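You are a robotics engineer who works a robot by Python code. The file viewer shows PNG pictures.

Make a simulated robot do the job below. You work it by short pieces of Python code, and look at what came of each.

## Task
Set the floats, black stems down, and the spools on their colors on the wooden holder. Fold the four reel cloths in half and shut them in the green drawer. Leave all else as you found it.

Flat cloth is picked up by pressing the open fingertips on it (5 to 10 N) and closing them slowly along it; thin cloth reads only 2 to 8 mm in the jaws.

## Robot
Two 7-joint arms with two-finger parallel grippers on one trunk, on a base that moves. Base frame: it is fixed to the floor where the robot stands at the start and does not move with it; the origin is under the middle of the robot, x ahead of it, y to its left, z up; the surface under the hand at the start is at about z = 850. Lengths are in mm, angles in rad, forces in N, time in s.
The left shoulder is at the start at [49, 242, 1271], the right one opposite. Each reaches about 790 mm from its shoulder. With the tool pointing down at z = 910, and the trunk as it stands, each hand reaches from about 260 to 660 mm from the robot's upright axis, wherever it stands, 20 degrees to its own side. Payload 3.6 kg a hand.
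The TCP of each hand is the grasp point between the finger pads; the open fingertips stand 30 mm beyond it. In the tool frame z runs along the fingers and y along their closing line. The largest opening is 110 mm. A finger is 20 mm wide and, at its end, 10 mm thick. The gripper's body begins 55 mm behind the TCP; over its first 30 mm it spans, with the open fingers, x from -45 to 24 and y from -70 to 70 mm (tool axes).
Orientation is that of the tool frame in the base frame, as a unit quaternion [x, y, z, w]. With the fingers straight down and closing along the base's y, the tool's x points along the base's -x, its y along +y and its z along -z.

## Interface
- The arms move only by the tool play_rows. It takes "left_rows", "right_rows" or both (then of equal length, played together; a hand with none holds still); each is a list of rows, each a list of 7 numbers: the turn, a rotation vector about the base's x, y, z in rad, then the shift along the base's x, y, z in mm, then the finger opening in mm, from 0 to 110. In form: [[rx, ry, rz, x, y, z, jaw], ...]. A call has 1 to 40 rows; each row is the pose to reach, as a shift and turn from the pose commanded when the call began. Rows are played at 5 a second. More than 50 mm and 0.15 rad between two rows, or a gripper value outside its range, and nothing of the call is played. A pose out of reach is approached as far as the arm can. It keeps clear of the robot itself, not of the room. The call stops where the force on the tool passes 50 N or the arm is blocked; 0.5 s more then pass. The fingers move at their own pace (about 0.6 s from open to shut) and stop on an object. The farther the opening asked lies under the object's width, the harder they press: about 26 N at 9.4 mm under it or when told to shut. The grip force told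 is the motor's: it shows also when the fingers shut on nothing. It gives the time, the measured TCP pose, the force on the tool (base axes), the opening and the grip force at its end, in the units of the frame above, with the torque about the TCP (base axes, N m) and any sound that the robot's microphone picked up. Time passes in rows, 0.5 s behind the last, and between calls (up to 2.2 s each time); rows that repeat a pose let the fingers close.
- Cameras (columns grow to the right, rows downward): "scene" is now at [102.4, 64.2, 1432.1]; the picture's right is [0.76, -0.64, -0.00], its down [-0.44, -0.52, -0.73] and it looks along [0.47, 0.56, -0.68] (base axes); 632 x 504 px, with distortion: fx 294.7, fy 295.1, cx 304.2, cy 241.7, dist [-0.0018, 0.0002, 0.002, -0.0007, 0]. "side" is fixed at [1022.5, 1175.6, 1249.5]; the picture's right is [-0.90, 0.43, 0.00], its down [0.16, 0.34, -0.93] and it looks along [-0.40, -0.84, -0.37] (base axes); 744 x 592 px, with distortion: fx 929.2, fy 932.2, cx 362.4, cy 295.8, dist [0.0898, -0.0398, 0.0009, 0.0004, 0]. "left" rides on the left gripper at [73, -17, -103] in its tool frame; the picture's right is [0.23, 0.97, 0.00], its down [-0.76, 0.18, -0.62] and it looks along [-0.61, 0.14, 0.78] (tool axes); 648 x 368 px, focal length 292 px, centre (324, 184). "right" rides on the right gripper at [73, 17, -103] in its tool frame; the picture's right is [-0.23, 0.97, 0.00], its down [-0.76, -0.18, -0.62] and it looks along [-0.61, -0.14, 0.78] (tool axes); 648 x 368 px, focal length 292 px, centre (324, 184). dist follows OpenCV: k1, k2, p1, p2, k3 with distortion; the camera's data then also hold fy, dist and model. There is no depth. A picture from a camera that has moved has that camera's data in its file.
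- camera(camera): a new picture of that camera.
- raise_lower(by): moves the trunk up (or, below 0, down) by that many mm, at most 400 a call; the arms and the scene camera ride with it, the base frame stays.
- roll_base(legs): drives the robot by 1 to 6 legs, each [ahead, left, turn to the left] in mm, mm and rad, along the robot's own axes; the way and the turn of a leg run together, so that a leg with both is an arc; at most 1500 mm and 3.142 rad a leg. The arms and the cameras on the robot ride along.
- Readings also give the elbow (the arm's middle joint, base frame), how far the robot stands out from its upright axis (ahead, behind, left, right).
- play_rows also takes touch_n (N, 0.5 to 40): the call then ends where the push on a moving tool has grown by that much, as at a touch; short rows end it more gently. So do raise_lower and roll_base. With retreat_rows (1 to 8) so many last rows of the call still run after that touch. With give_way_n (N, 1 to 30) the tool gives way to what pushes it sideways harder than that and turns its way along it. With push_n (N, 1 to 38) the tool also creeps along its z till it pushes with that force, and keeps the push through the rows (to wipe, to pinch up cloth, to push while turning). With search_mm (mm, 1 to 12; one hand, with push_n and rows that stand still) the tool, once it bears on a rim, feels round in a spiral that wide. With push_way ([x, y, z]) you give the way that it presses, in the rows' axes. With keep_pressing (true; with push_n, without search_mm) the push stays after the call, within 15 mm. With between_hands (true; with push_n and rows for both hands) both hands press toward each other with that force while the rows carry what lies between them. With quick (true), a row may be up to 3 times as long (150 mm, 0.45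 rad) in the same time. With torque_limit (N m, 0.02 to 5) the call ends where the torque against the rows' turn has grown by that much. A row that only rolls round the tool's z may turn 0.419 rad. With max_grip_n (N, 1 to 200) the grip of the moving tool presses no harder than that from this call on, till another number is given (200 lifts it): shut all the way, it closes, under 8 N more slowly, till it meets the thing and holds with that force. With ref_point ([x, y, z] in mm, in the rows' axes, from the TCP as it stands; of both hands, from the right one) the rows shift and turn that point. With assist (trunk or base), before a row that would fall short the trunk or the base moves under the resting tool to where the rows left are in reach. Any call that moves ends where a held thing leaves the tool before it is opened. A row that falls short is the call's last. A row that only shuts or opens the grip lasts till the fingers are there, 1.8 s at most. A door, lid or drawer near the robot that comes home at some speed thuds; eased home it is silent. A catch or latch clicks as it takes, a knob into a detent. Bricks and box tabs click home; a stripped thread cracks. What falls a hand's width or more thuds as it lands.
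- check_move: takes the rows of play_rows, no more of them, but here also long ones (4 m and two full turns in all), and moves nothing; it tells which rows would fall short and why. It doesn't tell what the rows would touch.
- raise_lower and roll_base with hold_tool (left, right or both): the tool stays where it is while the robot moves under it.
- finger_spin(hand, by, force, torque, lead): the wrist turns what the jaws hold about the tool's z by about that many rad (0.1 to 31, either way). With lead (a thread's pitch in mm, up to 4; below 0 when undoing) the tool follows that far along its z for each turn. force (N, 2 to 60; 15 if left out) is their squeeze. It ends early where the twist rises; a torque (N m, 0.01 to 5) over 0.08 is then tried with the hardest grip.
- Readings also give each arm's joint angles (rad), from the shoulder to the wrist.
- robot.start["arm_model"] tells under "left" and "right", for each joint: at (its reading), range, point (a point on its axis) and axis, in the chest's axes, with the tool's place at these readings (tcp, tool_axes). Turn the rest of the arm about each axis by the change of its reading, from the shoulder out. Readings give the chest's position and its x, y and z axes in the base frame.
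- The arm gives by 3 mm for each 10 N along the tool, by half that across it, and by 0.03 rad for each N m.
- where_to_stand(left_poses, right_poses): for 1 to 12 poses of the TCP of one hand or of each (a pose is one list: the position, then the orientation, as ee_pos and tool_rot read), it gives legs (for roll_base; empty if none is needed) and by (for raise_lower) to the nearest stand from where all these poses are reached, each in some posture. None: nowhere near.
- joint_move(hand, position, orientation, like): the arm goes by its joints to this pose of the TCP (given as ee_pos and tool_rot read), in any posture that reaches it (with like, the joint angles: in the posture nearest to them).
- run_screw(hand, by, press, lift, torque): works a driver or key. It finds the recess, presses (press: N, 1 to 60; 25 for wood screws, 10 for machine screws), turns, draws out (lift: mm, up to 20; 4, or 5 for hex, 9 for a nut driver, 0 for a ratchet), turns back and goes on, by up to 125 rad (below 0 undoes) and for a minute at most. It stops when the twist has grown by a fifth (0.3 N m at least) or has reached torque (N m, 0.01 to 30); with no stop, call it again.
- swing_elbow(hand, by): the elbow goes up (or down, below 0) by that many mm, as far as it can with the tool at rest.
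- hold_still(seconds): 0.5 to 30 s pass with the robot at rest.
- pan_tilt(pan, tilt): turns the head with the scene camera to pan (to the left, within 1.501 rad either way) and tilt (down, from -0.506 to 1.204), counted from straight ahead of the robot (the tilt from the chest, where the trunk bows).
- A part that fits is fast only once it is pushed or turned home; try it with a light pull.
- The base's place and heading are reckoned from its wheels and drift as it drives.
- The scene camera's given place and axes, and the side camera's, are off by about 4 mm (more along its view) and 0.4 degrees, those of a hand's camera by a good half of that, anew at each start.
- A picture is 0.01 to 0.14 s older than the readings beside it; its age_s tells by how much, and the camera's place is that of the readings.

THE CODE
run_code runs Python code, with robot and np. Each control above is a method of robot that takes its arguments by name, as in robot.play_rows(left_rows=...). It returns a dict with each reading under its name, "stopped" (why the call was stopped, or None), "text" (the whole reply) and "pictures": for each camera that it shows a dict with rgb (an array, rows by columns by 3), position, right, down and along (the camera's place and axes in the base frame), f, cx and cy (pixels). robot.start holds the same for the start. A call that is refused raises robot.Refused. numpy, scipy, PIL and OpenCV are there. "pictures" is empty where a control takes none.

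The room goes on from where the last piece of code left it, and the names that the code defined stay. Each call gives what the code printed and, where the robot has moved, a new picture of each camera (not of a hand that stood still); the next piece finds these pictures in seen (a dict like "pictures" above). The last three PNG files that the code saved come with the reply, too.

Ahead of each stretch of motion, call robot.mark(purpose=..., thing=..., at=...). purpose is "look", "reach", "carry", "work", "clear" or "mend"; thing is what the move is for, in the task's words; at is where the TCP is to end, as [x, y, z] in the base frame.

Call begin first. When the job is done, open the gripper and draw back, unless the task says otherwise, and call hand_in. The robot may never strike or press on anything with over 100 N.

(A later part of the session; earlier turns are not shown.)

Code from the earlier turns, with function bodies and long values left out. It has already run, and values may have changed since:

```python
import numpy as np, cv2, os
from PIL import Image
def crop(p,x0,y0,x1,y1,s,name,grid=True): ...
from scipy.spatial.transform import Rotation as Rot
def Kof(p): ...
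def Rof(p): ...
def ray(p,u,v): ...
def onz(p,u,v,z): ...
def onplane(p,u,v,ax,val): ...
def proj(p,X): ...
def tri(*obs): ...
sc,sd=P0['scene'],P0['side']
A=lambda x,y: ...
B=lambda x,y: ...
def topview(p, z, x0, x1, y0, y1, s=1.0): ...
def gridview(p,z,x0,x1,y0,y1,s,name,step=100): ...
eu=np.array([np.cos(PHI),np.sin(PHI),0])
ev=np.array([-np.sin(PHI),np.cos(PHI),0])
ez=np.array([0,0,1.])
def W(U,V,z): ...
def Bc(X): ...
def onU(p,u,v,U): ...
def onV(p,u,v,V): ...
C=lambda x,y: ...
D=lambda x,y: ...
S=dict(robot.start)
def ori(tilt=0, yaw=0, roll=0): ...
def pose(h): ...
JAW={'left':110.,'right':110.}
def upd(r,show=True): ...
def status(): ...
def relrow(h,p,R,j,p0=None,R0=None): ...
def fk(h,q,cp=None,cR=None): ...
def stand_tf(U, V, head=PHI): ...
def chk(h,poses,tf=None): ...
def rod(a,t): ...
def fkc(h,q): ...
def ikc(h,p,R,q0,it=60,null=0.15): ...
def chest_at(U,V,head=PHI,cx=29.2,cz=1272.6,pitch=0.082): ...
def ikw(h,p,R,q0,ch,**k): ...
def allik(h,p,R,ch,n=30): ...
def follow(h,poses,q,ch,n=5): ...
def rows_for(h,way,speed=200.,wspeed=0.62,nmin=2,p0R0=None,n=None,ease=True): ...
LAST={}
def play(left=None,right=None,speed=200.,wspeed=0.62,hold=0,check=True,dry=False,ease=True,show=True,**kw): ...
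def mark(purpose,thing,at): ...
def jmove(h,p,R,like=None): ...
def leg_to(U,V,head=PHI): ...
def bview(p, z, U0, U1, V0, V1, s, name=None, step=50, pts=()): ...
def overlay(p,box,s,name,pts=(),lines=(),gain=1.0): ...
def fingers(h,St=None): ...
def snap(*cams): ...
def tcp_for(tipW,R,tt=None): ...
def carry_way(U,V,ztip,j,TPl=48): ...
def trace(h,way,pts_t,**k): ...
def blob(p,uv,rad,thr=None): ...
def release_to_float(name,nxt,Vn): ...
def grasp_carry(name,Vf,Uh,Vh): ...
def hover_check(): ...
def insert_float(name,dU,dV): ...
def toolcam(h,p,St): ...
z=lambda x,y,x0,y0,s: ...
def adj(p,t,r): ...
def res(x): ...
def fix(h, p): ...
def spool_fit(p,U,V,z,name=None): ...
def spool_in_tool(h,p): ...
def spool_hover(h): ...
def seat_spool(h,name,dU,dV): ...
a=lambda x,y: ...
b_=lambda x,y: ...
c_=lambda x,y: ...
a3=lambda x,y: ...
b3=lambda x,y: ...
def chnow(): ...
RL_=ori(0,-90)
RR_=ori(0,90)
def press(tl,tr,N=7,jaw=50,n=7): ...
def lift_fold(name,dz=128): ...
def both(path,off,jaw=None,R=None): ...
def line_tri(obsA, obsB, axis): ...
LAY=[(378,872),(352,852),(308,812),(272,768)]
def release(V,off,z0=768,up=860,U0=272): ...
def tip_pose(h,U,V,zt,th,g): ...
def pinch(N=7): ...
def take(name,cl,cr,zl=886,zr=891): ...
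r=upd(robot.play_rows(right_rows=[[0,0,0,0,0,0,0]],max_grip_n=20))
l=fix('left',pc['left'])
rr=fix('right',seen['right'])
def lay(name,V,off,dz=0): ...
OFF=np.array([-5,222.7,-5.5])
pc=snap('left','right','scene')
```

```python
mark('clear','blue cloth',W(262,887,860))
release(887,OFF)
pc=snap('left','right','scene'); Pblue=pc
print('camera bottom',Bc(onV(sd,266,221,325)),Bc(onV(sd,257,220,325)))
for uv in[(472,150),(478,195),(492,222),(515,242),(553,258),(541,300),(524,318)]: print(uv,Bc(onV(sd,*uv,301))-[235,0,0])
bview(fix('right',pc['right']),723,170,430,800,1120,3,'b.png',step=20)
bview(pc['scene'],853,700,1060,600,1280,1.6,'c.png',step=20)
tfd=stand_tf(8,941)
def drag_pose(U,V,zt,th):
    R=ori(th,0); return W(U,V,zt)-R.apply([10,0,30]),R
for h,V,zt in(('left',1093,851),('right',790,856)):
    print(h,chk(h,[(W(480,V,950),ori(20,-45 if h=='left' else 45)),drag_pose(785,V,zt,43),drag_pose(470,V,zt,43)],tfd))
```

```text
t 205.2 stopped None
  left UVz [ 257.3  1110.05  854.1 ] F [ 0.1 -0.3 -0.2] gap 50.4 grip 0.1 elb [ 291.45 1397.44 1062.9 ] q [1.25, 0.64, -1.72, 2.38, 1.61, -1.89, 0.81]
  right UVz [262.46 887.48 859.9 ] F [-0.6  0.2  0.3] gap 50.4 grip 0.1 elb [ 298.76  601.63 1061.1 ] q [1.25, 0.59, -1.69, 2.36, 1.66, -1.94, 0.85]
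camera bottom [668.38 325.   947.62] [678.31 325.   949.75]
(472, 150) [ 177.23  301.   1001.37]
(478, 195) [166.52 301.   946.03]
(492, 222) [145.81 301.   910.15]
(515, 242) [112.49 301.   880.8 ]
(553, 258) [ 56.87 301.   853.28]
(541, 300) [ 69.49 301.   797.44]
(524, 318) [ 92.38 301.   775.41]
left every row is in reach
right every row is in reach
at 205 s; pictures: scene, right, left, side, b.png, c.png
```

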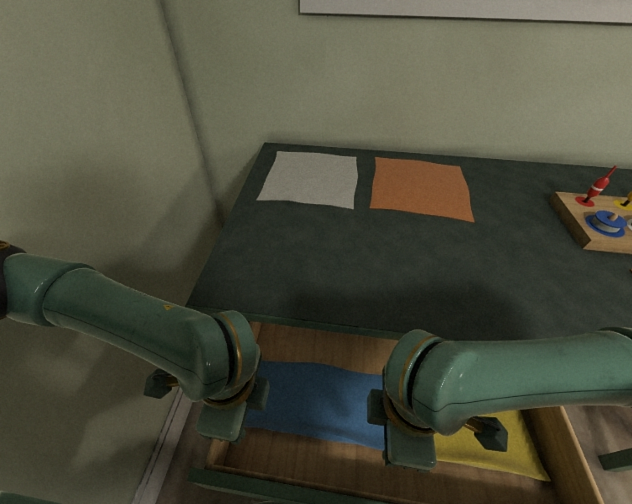

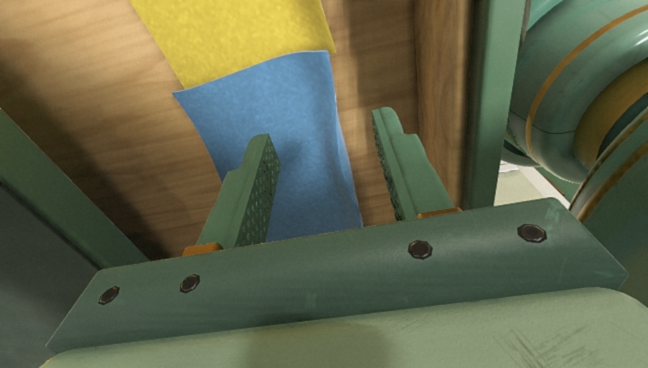

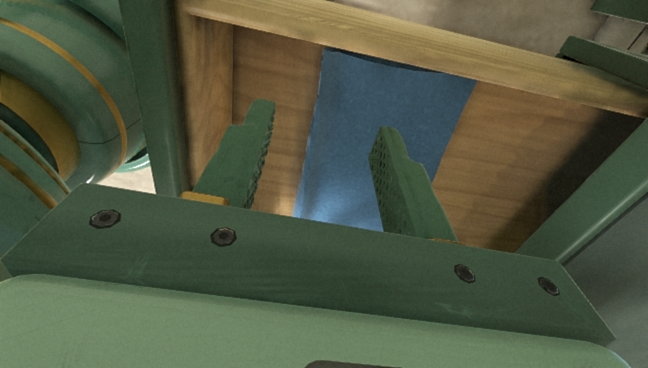

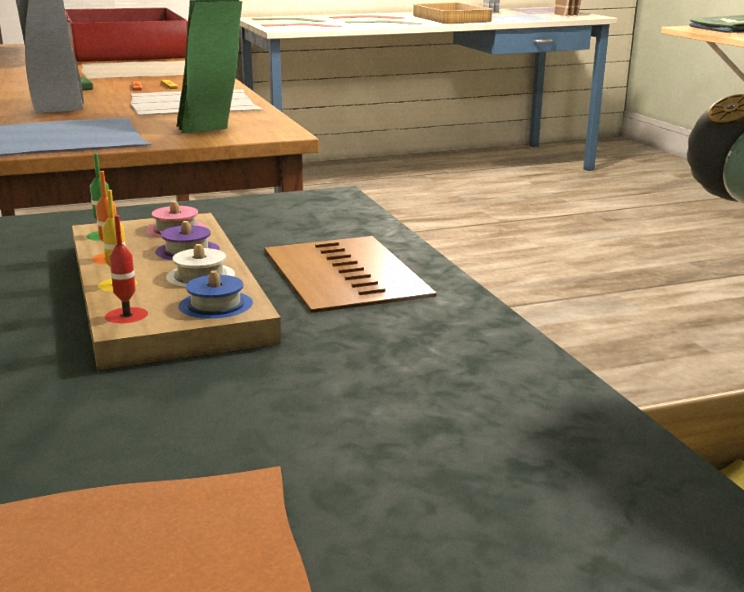

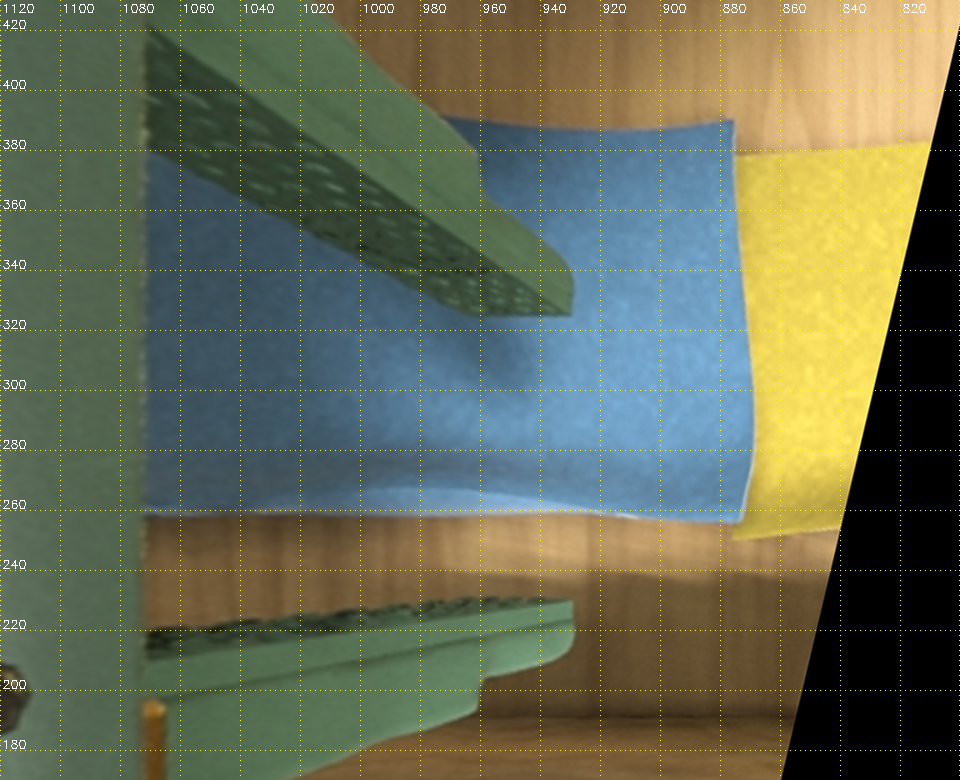

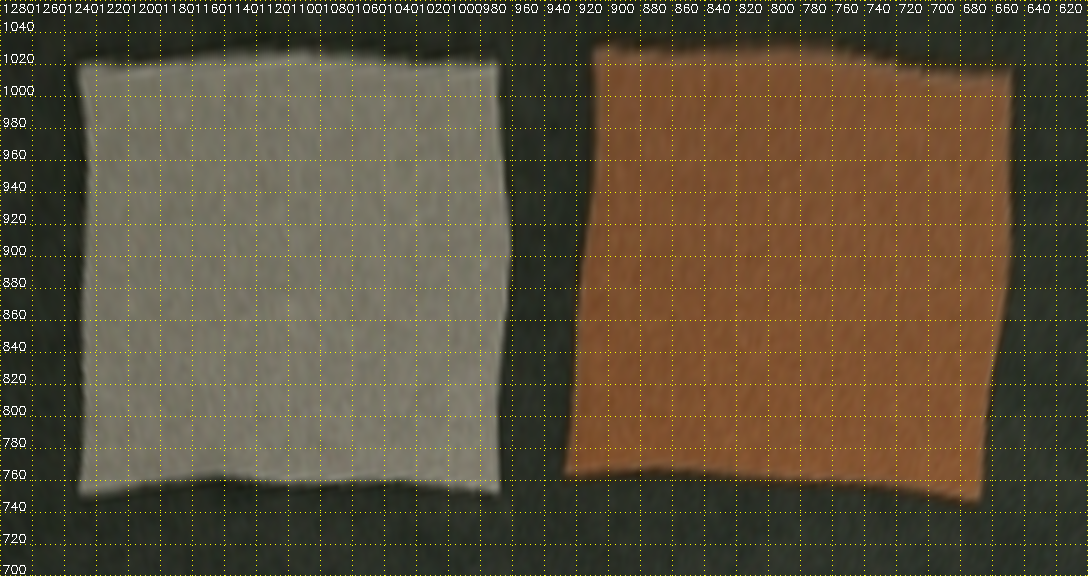

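```python
def drag_pose(U,V,zt,th,yaw=0):
    R=Rot.from_rotvec([0,0,np.radians(yaw)])*ori(th,0); return W(U,V,zt)-R.apply([10,0,30]),R
TH=47
pl,Rl=drag_pose(745,1093+46,885,TH); pr,Rr=drag_pose(748,790+46,890,TH,-3.3)
mark('reach','white and orange cloths',W(755,790,915))
r=play(left=[(W(335,1112,905),ori(3,-80),60),(W(500,1125,950),ori(20,-45),85),(pl,Rl,110)],right=[(W(340,880,910),ori(3,80),60),(W(505,860,955),ori(20,45),85),(pr,Rr,110)])
if r is not None:
    upd(robot.roll_base(legs=[leg_to(-6,945)])); print(S['stopped'],S['robot x, y, heading'],Bc(list(S['robot x, y, heading'][:2])+[0]),S['stands out'])
    pc=snap('left','right','scene')
    bview(fix('right',pc['right']),856,700,1060,620,960,2.5,'a.png',step=20)
    bview(fix('left',pc['left']),851,700,1060,920,1260,2.5,'b.png',step=20)
```

```text
t 209.2 stopped None
  left UVz [ 729.74 1138.39  913.  ] F [-0.1 -0.2  0.1] gap 108.9 grip 0.0 elb [ 343.94 1285.63 1078.9 ] q [1.33, 0.26, -1.28, 0.93, 0.84, -1.02, 1.14]
  right UVz [733.28 835.75 918.2 ] F [-0.6  0.4  0.8] gap 108.9 grip 0.1 elb [ 344.12  701.01 1077.8 ] q [1.32, 0.25, -1.24, 0.91, 0.81, -1.07, 1.2]
t 210.7 stopped None
  left UVz [ 743.54 1096.35  912.5 ] F [-0.2 -0.5 -0.2] gap 108.9 grip 0.1 elb [ 357.05 1241.7  1077.9 ] q [1.33, 0.26, -1.28, 0.92, 0.84, -1.02, 1.14]
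  right UVz [748.32 794.35 917.3 ] F [-0.9  0.2  0.5] gap 108.9 grip 0.1 elb [ 359.91  657.38 1078.1 ] q [1.32, 0.25, -1.25, 0.91, 0.8, -1.07, 1.2]
None [100.9, 942.5, -0.103] [ -3.18 947.88   0.  ] [780.0, 320.0, 370.0, 370.0]
at 211 s; pictures: scene, right, left, side, a.png, b.png
```

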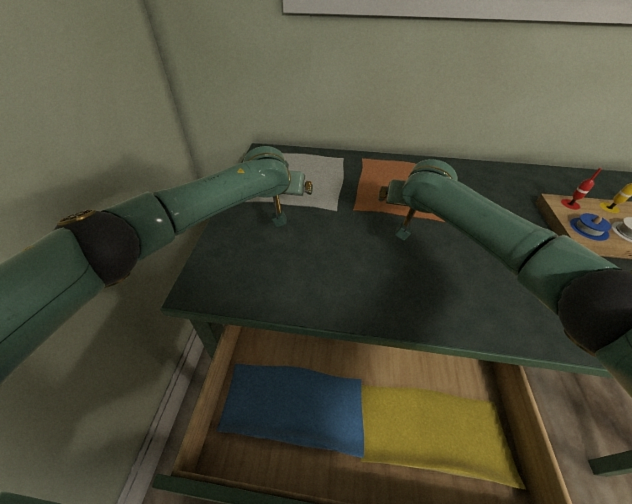

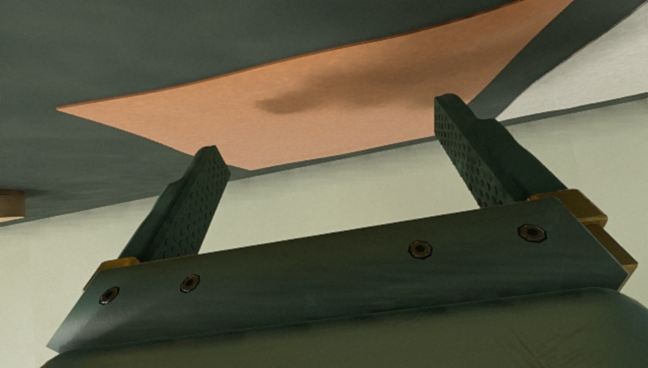

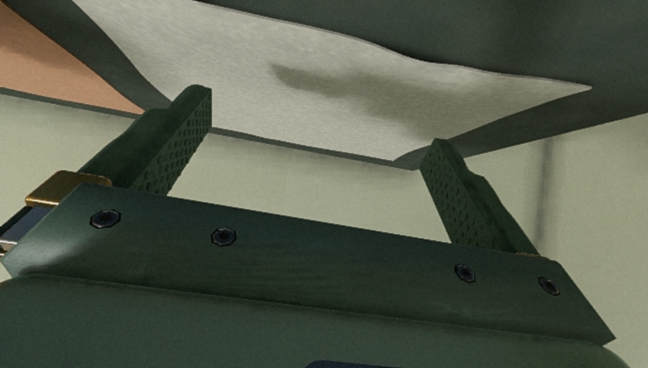

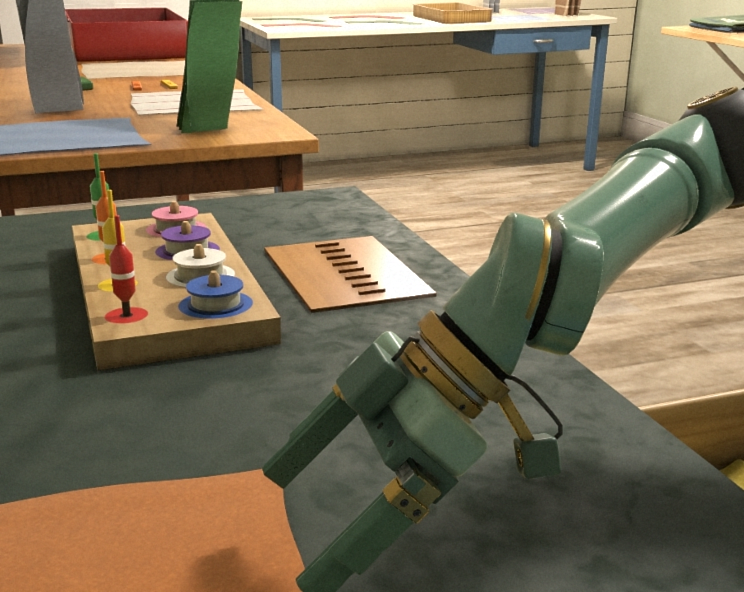

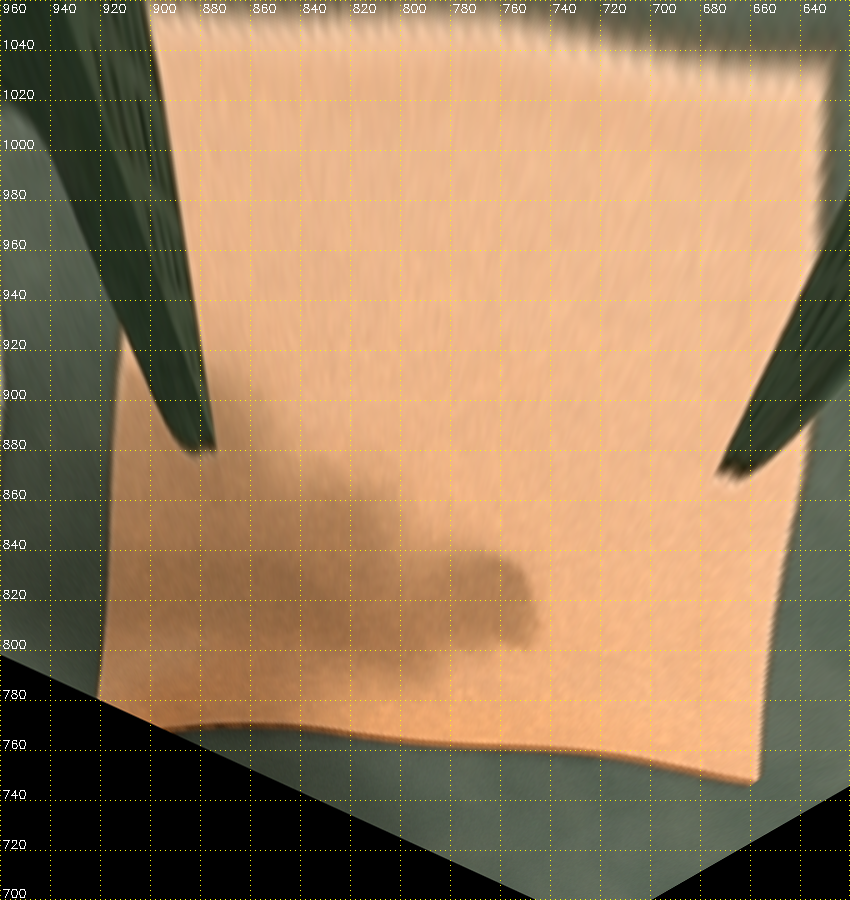

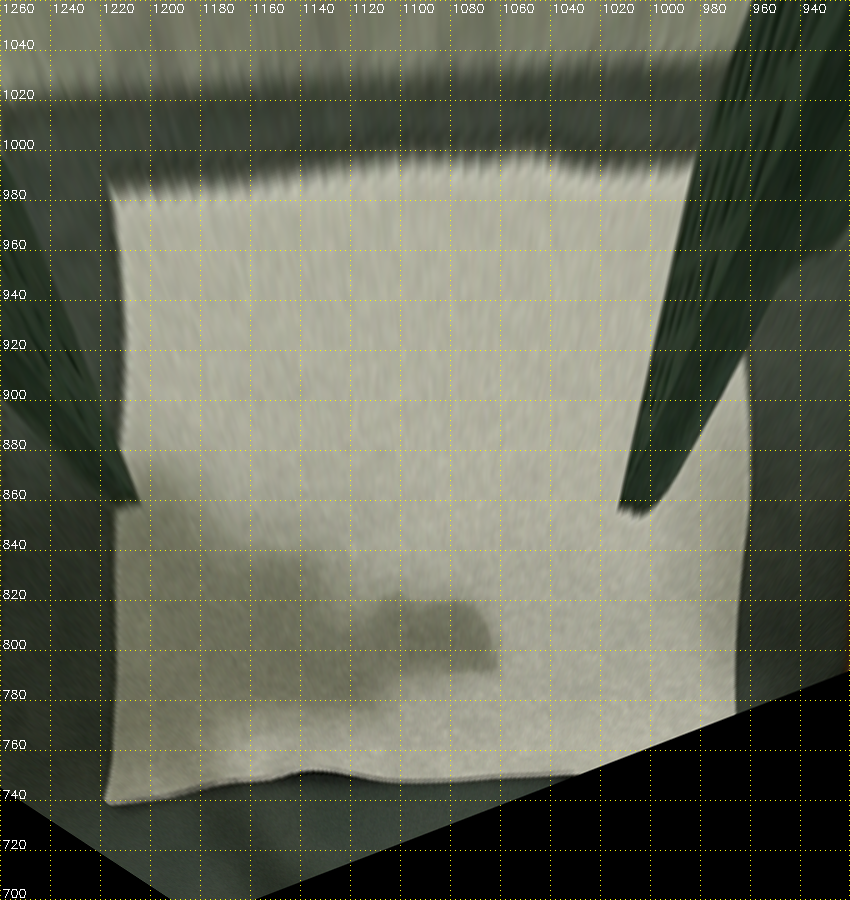

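```python
pl,Rl=drag_pose(777,1092,853,TH); pr,Rr=drag_pose(786,788,862,TH,-3.3)
mark('reach','white and orange cloths',pr)
r=play(left=[(pl+[0,0,12],Rl,110),(pl,Rl,110)],right=[(pr+[0,0,12],Rr,110),(pr,Rr,110)],speed=80)
if r is not None and not S['stopped']:
    mark('work','white and orange cloths',pr)
    still=[[0,0,0,0,0,0,110]]*6
    upd(robot.play_rows(left_rows=still,right_rows=still,push_n=7,push_way=[0,0,-1])); print(S['left_torque'],S['right_torque'])
pc=snap('left','right','side')
```

```text
t 212.6 stopped None
  left UVz [ 762.11 1092.16  880.7 ] F [ 0.5 -0.5  0.1] gap 108.9 grip 0.0 elb [ 360.71 1196.73 1077.1 ] q [1.33, 0.11, -1.29, 0.6, 0.83, -0.81, 0.99]
  right UVz [771.47 788.76 890.4 ] F [-0.6  0.3  0.8] gap 108.9 grip 0.1 elb [ 365.22  701.33 1082.1 ] q [1.34, 0.11, -1.25, 0.56, 0.8, -0.84, 1.01]
t 214.2 stopped None
  left UVz [ 761.71 1092.12  876.4 ] F [ 1.8 -0.4  6.1] gap 108.6 grip 0.0 elb [ 360.33 1191.96 1075.1 ] q [1.32, 0.09, -1.29, 0.57, 0.82, -0.78, 0.97]
  right UVz [770.97 788.8  886.3 ] F [-2.4 -0.5  8. ] gap 108.6 grip 0.1 elb [ 364.68  705.3  1080.  ] q [1.33, 0.09, -1.25, 0.53, 0.79, -0.8, 1.0]
[-0.22, -0.03, 0.09] [0.16, -0.19, -0.02]
at 214 s; pictures: scene, right, left, side
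```

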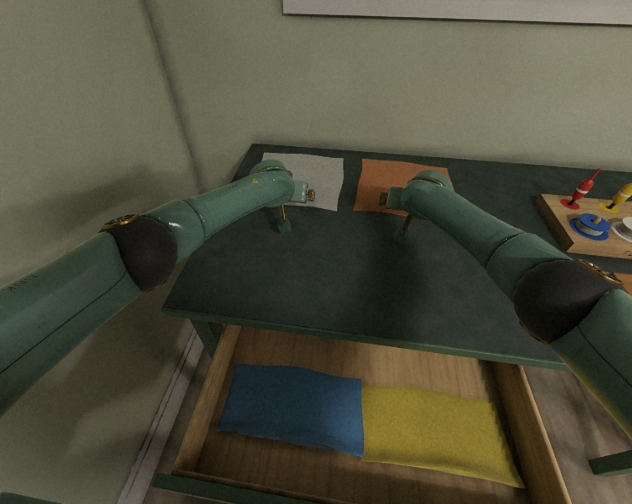

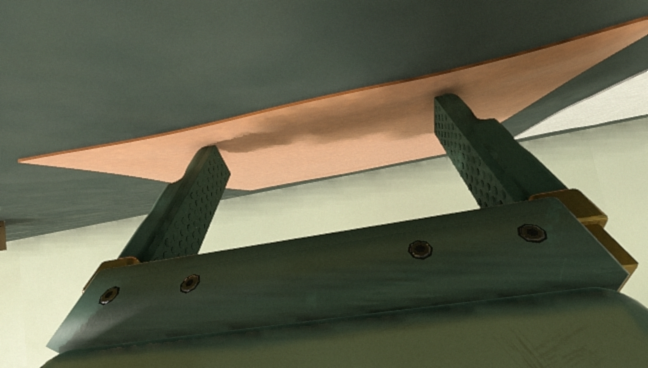

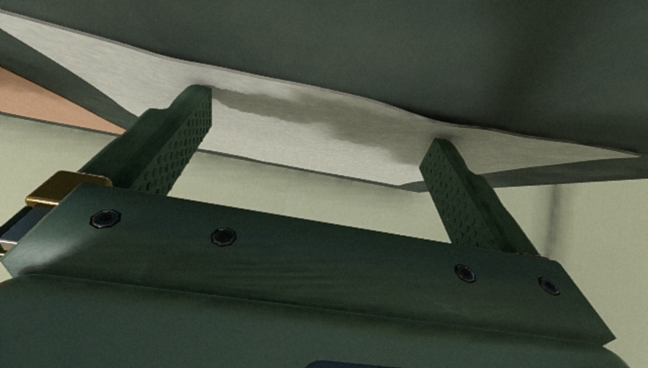

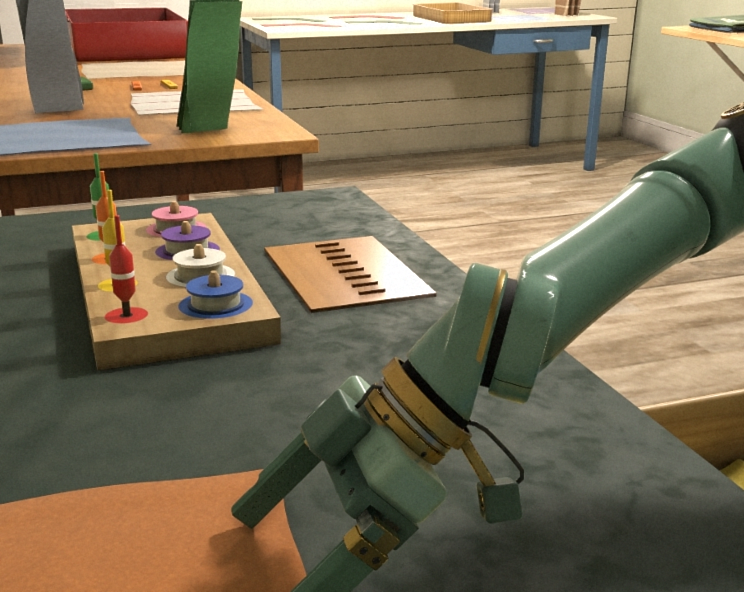

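```python
def drag(dU,dVl,dVr,rl,rr,n):
    s=np.arange(1,n+1)/n; a=1.5/n; vm=1/(1-a)
    s=np.where(s<a,vm*s*s/(2*a),np.where(s>1-a,1-vm*(1-s)**2/(2*a),vm*(s-a/2)))
    L=[[float(x) for x in list(rl*t)+list((dU*eu+dVl*ev)*t)+[110]] for t in s]
    Rr=[[float(x) for x in list(rr*t)+list((dU*eu+dVr*ev)*t)+[110]] for t in s]
    t=robot.check_move(left_rows=L,right_rows=Rr)['text']
    if 'short' in t: print(t); return
    upd(robot.play_rows(left_rows=L,right_rows=Rr,push_n=7,push_way=[0,0,-1])); print(S['left_torque'],S['right_torque'],S['stands out'])
mark('work','white and orange cloths',W(465,778,886))
drag(-110,-3,-4,-0.004*eu,0.002*eu+np.radians(1.5)*ez,10)
pc=snap('left','right','scene')
bview(pc['scene'],853,400,1060,600,1280,1.4,'c.png',step=50)
```

```text
t 216.7 stopped None
  left UVz [ 652.32 1088.79  877.  ] F [ 2.2 -1.1  8.2] gap 108.9 grip 0.0 elb [ 314.26 1299.35 1028.1 ] q [1.11, 0.44, -1.23, 1.44, 0.66, -1.26, 1.45]
  right UVz [661.51 784.16 884.9 ] F [1.1 0.3 7.7] gap 108.9 grip 0.1 elb [ 314.58  585.88 1032.  ] q [1.11, 0.48, -1.2, 1.44, 0.68, -1.26, 1.44]
[0.02, -0.12, 0.04] [-0.04, -0.21, -0.04] [690.0, 320.0, 420.0, 440.0]
at 217 s; pictures: scene, right, left, side, c.png
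```

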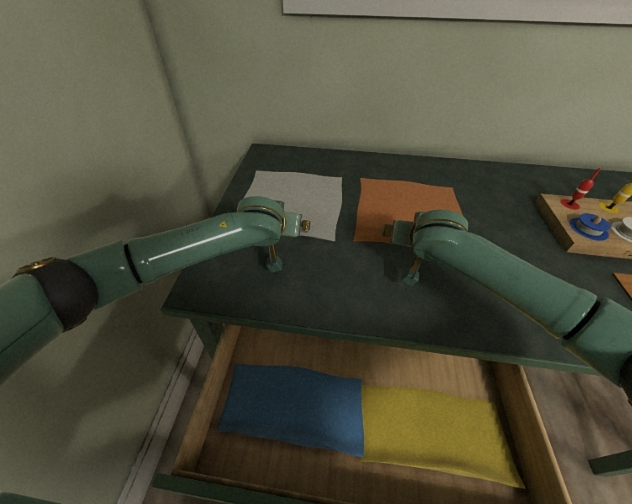

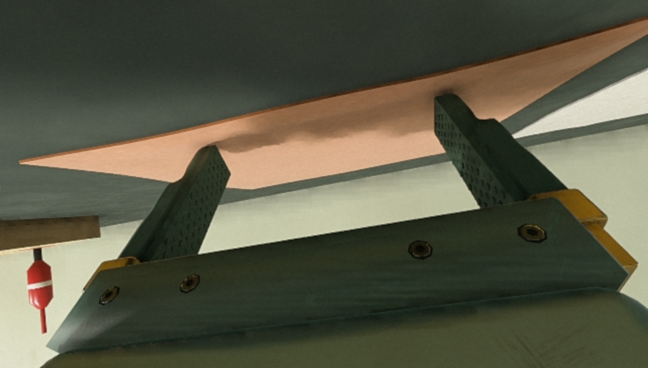

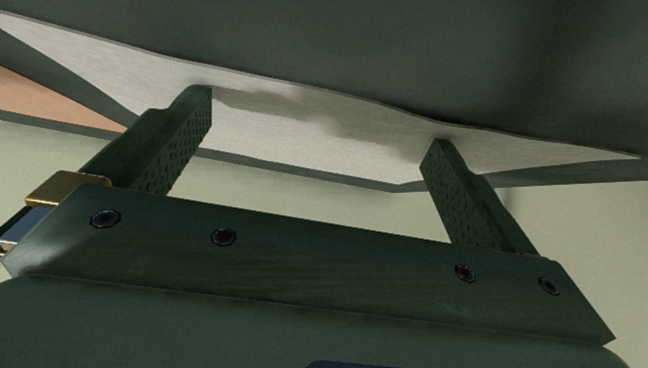

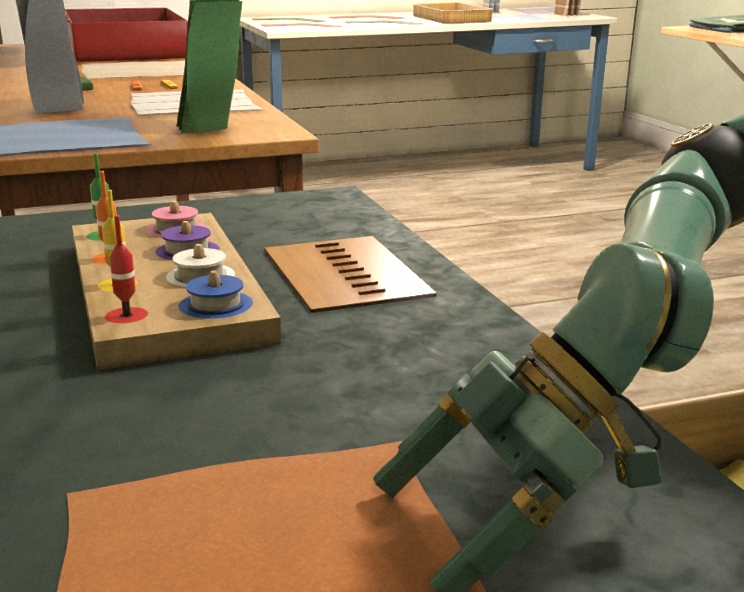

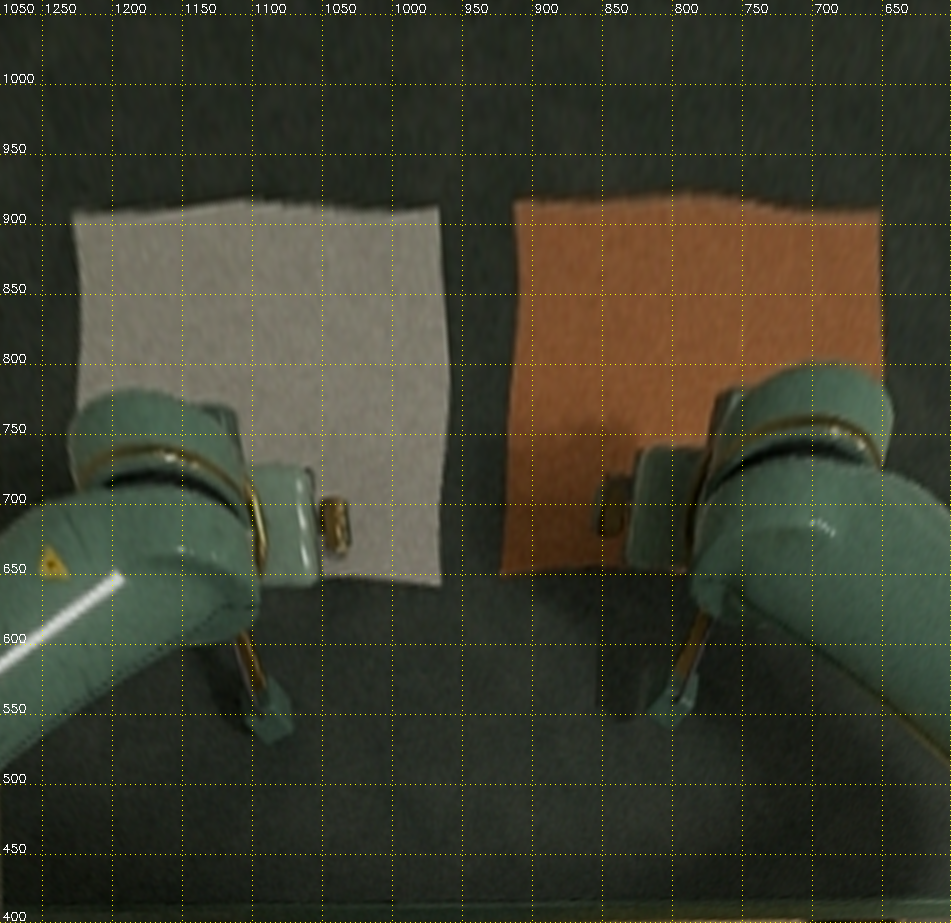

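```python
drag(-195,-30,-20,np.zeros(3),np.radians(1.6)*ez,14)
pc=snap('left','right','scene')
# can the white cloth be pinched and laid from this stand?
def chk2(path,off):
    w=both(path,off); return robot.check_move(left_rows=[relrow('left',*x) for x in w['left']],right_rows=[relrow('right',*x) for x in w['right']])['text']
print(chk2([(580,947,930),(580,947,886),(580,947,1018),(391,887,975),(390,887,890),(272,887,775),(253,887,775),(253,887,825),(262,887,865),(335,887,905)],OFF))
```

```text
t 219.9 stopped None
  left UVz [ 457.18 1059.29  876.8 ] F [ 2.  -0.3  6.7] gap 108.9 grip 0.0 elb [ 229.92 1332.39  961.1 ] q [0.73, 0.56, -1.19, 2.16, 0.57, -1.89, 1.85]
  right UVz [466.65 764.95 883.1 ] F [ 1.6 -0.1  6.8] gap 108.9 grip 0.0 elb [ 212.58  498.35 1001.  ] q [0.74, 0.81, -1.14, 2.23, 0.59, -1.68, 1.78]
[-0.01, -0.11, 0.05] [0.04, -0.14, -0.05] [500.0, 320.0, 450.0, 520.0]
every row is in reach
at 220 s; pictures: scene, right, left, side
```

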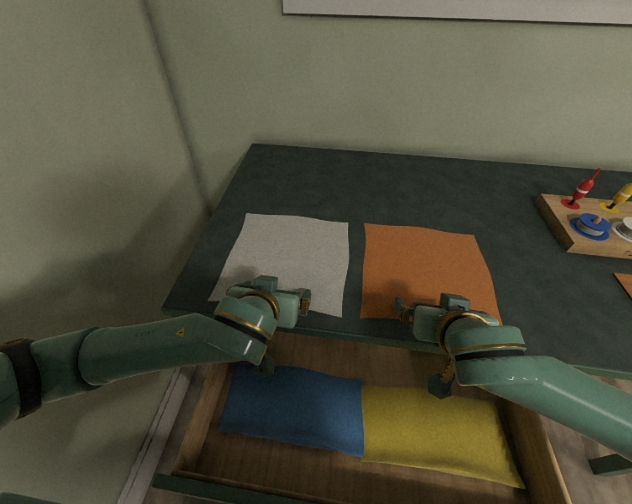

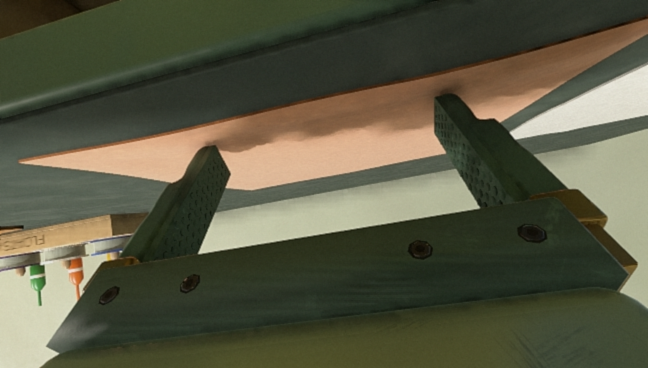

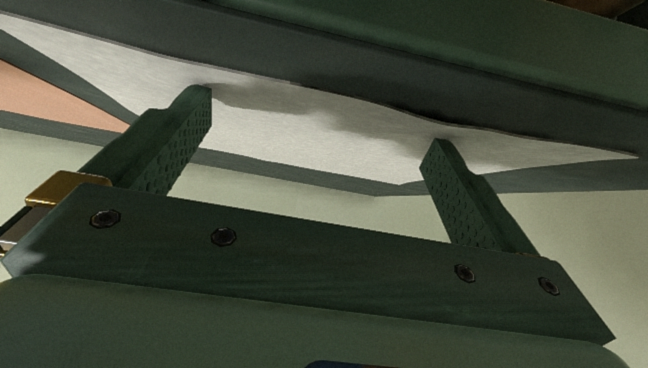

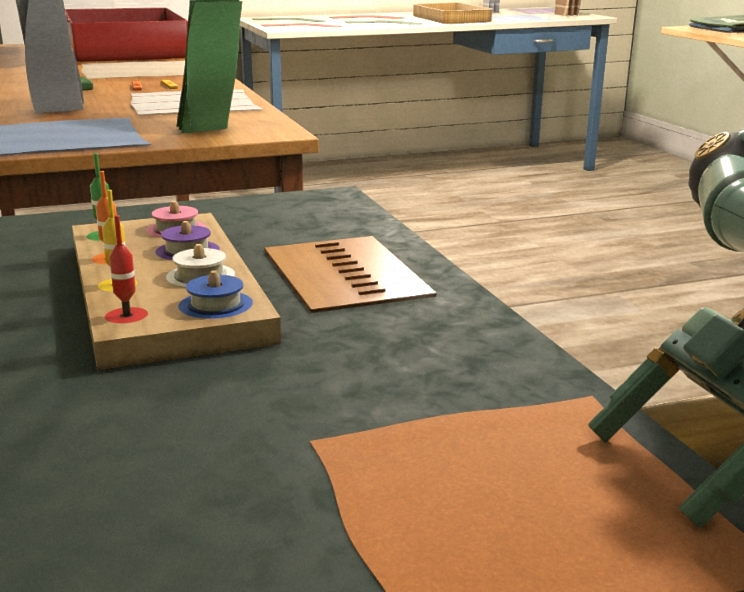

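```python
(pl,Rl),(pr,Rr)=pose('left'),pose('right')
mark('reach','white cloth',W(578,948,943))
r=play(left=[(pl+[0,0,25],Rl,108),(W(520,1120,940),ori(22,-45),75),(W(574,1170,935),RL_,50)],right=[(pr+[0,0,25],Rr,108),(W(525,860,945),ori(22,45),75),(W(578,948,940),RR_,50)])
pc=snap('left','right','scene')
bview(fix('right',pc['right']),856,400,780,880,1100,2.5,'a.png',step=20)
bview(fix('left',pc['left']),851,400,780,1040,1260,2.5,'b.png',step=20)
```

```text
t 224.1 stopped None
  left UVz [ 573.18 1169.49  931.5 ] F [-0.1 -0.7  0.1] gap 50.7 grip 0.0 elb [ 330.85 1321.31 1082.2 ] q [1.28, 0.51, -1.04, 1.32, 1.89, -2.2, -0.13]
  right UVz [576.85 947.65 936.1 ] F [-0.4 -0.2 -0.1] gap 51.8 grip 0.1 elb [ 368.21  748.04 1100.9 ] q [1.39, -0.04, -1.13, 0.92, 1.75, -2.12, 0.01]
at 224 s; pictures: scene, right, left, side, a.png, b.png
```

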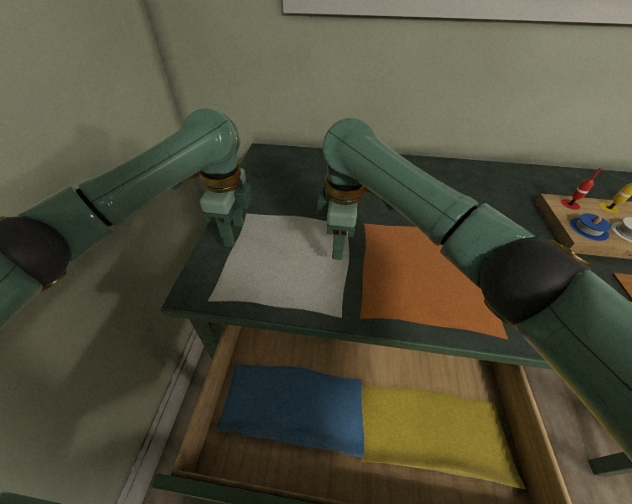

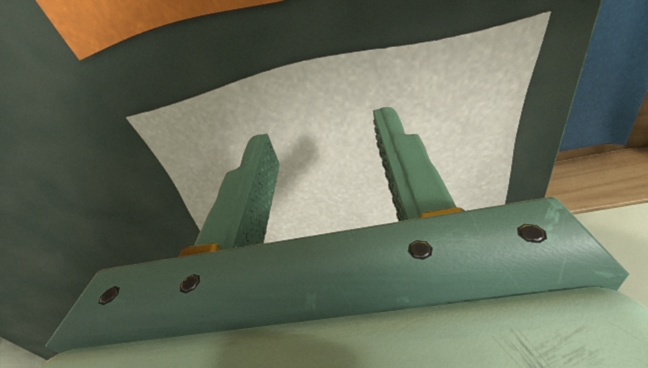

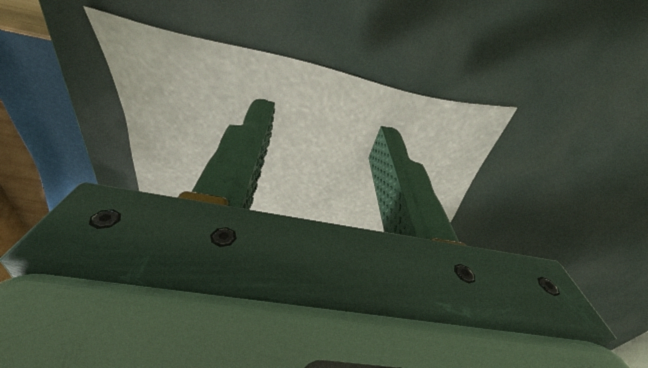

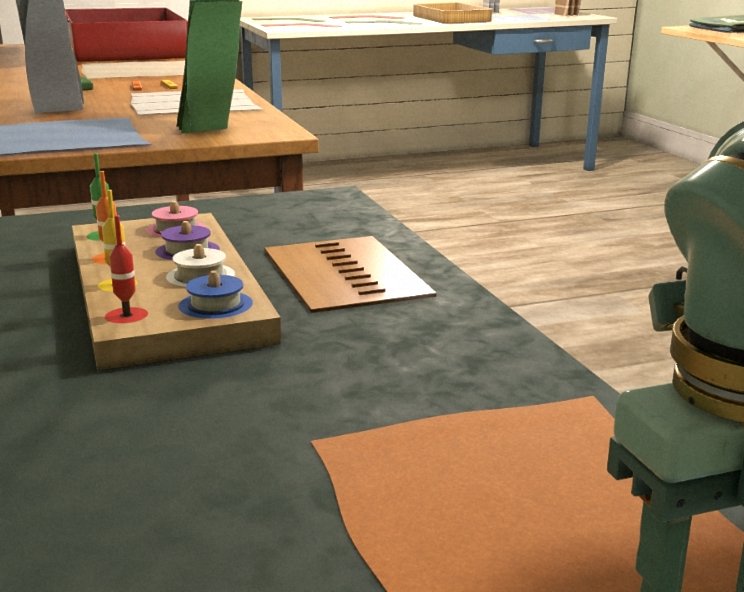

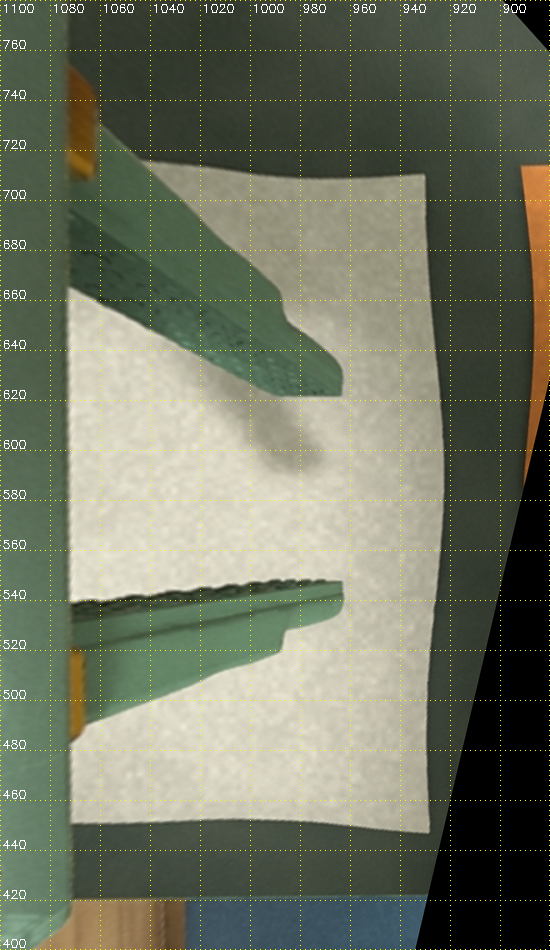

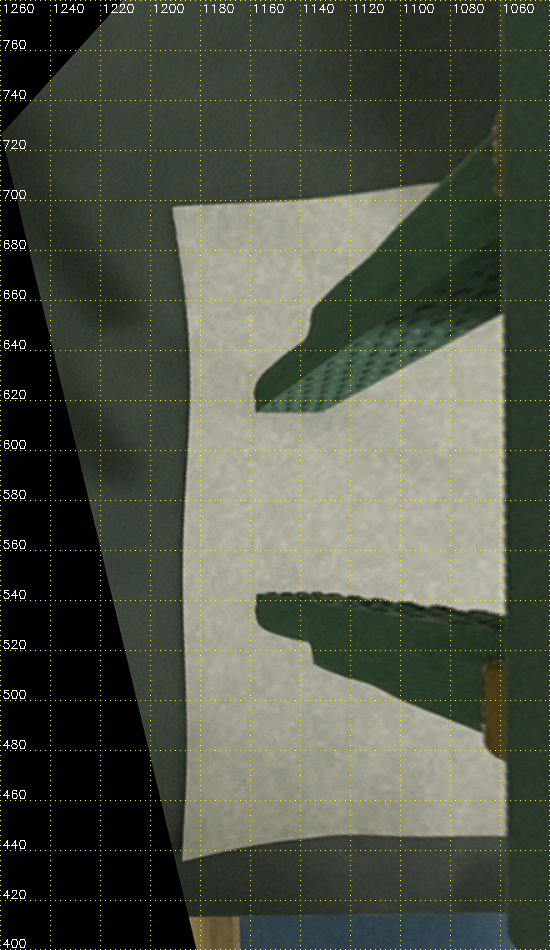

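```python
def pinch(N=7):
    rows=[[0,0,0,0,0,0,float(j)] for j in(43,36,29,22,15,0)]
    r=upd(robot.play_rows(left_rows=rows,right_rows=rows,push_n=N,max_grip_n=20)); JAW.update(left=0,right=0); return r
pc=take('white',(569,1166.5),(579,942.5))
Pw1=pc
if min(S['left_grip_force'],S['right_grip_force'])>10 and max(S['left_finger_gap'],S['right_finger_gap'])<4:
    lift_fold('white',135); pc=snap('left','right','scene')
```

```text
t 225.4 stopped None
  left UVz [ 569.27 1165.74  885.8 ] F [ 0.1 -0.5 -0.3] gap 50.7 grip 0.1 elb [ 322.53 1316.46 1057.1 ] q [1.19, 0.49, -1.03, 1.3, 1.75, -2.08, -0.22]
  right UVz [579.61 941.82 890.7 ] F [-0.4 -0.5 -0.3] gap 51.8 grip 0.1 elb [ 361.83  750.26 1081.  ] q [1.32, -0.05, -1.13, 0.85, 1.64, -1.99, -0.11]
t 227.2 stopped None
  left UVz [ 569.07 1166.62  880.9 ] F [-0.3  0.3  7.1] gap 47.9 grip 1.1 elb [ 321.56 1315.25 1054.9 ] q [1.18, 0.49, -1.02, 1.28, 1.75, -2.07, -0.24]
  right UVz [578.72 943.53 886.6 ] F [-1.1 -0.6  7.5] gap 49.6 grip 0.1 elb [ 360.38  755.13 1079.8 ] q [1.32, -0.07, -1.14, 0.83, 1.62, -1.98, -0.12]
t 235.8 stopped None
  left UVz [ 568.98 1166.51  880.9 ] F [ 1.8 -0.4  6.3] gap 2.5 grip 26.4 elb [ 320.15 1317.11 1054.  ] q [1.18, 0.5, -1.02, 1.29, 1.74, -2.06, -0.25]
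  right UVz [577.9  943.64 886.6 ] F [-1.9  0.7  7.4] gap 2.5 grip 25.4 elb [ 360.5   752.22 1079.  ] q [1.32, -0.06, -1.14, 0.84, 1.62, -1.98, -0.12]
t 238.5 stopped None
  left UVz [ 569.32 1167.05 1011.7 ] F [-0.1 -1.  -0.2] gap 2.5 grip 25.9 elb [ 341.78 1331.67 1133.  ] q [1.47, 0.55, -1.11, 1.36, 2.16, -2.33, 0.02]
  right UVz [ 578.94  943.36 1018.8 ] F [-0.5  1.   0.1] gap 2.5 grip 25.2 elb [ 378.68  745.18 1146.  ] q [1.54, -0.04, -1.09, 0.93, 1.99, -2.33, 0.17]
at 238 s; pictures: scene, right, left, side
```

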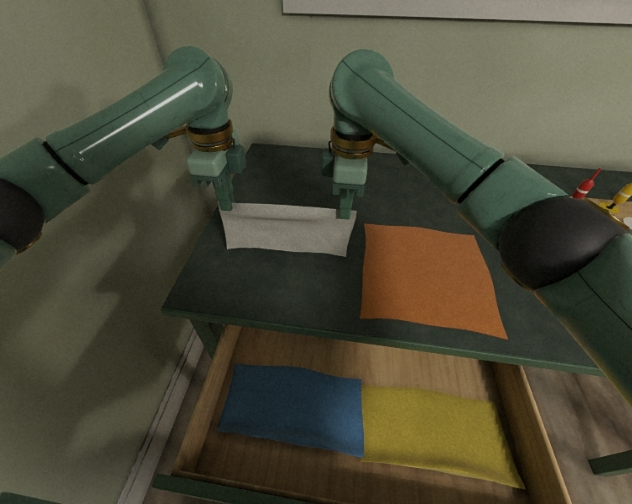

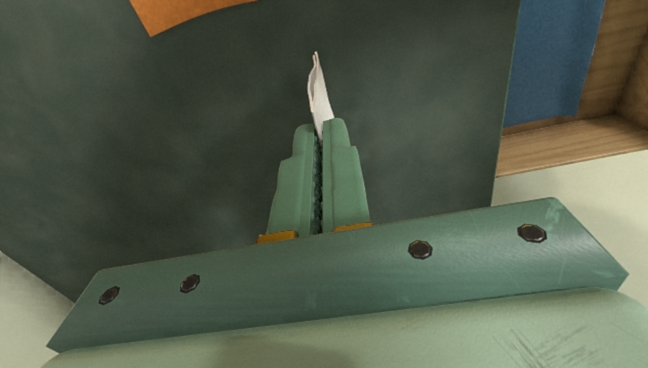

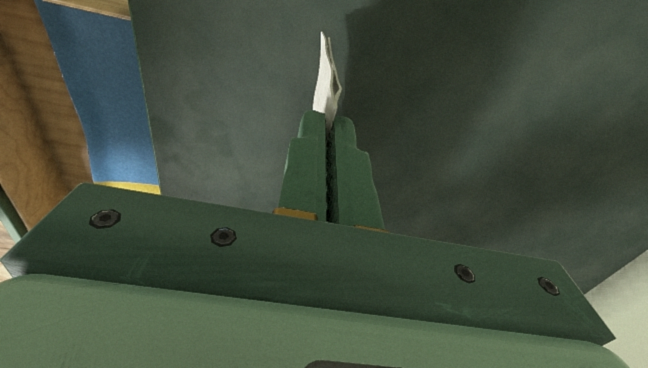

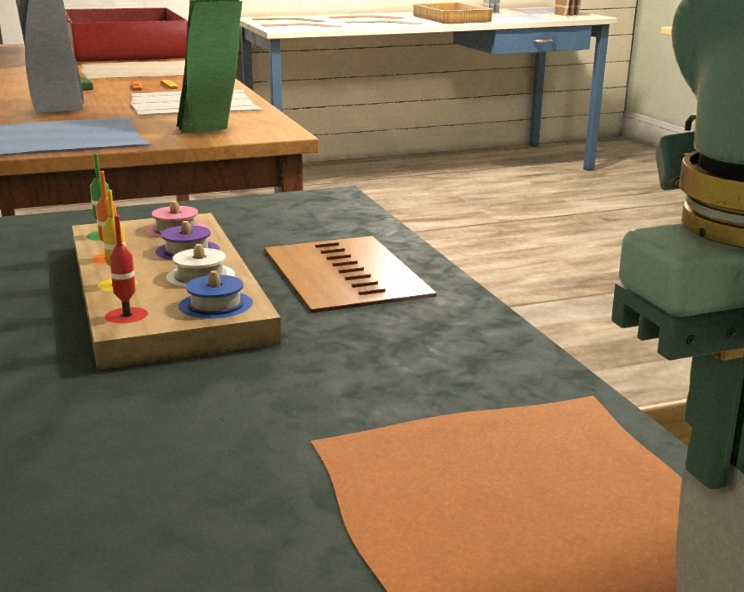

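```python
l=fix('left',pc['left']); wl=Bc(onz(l,130,20,804)),Bc(onz(l,50,0.5,804)); print('left wall',wl)
wall=wl[0][1]
OFF=np.array([-7,223.2,-5.5])
LAY=[(378,872),(352,852),(310,812),(275,768)]
if 1135<wall<1152:
    Vw=wall-33-223.2; print(Vw)
    lay('white',Vw,OFF,dz=5); print(S['stands out'])
    pc=snap('left','right','scene')
```

```text
left wall (array([ 385.52, 1144.89,  804.  ]), array([ 317.35, 1144.84,  804.  ]))
888.6924340496946
t 244.4 stopped None
  left UVz [ 267.49 1111.58  768.2 ] F [-0.4 -0.6  3.4] gap 2.5 grip 26.2 elb [ 196.6  1390.89  986.  ] q [0.69, 0.79, -1.39, 2.24, 1.28, -1.89, 0.43]
  right UVz [274.51 887.7  773.5 ] F [-0.2  0.   0.2] gap 2.5 grip 25.3 elb [249.86 598.04 954.9 ] q [0.79, 0.45, -1.47, 2.09, 1.39, -2.06, 0.68]
[340.0, 320.0, 510.0, 410.0]
at 244 s; pictures: scene, right, left, side
```

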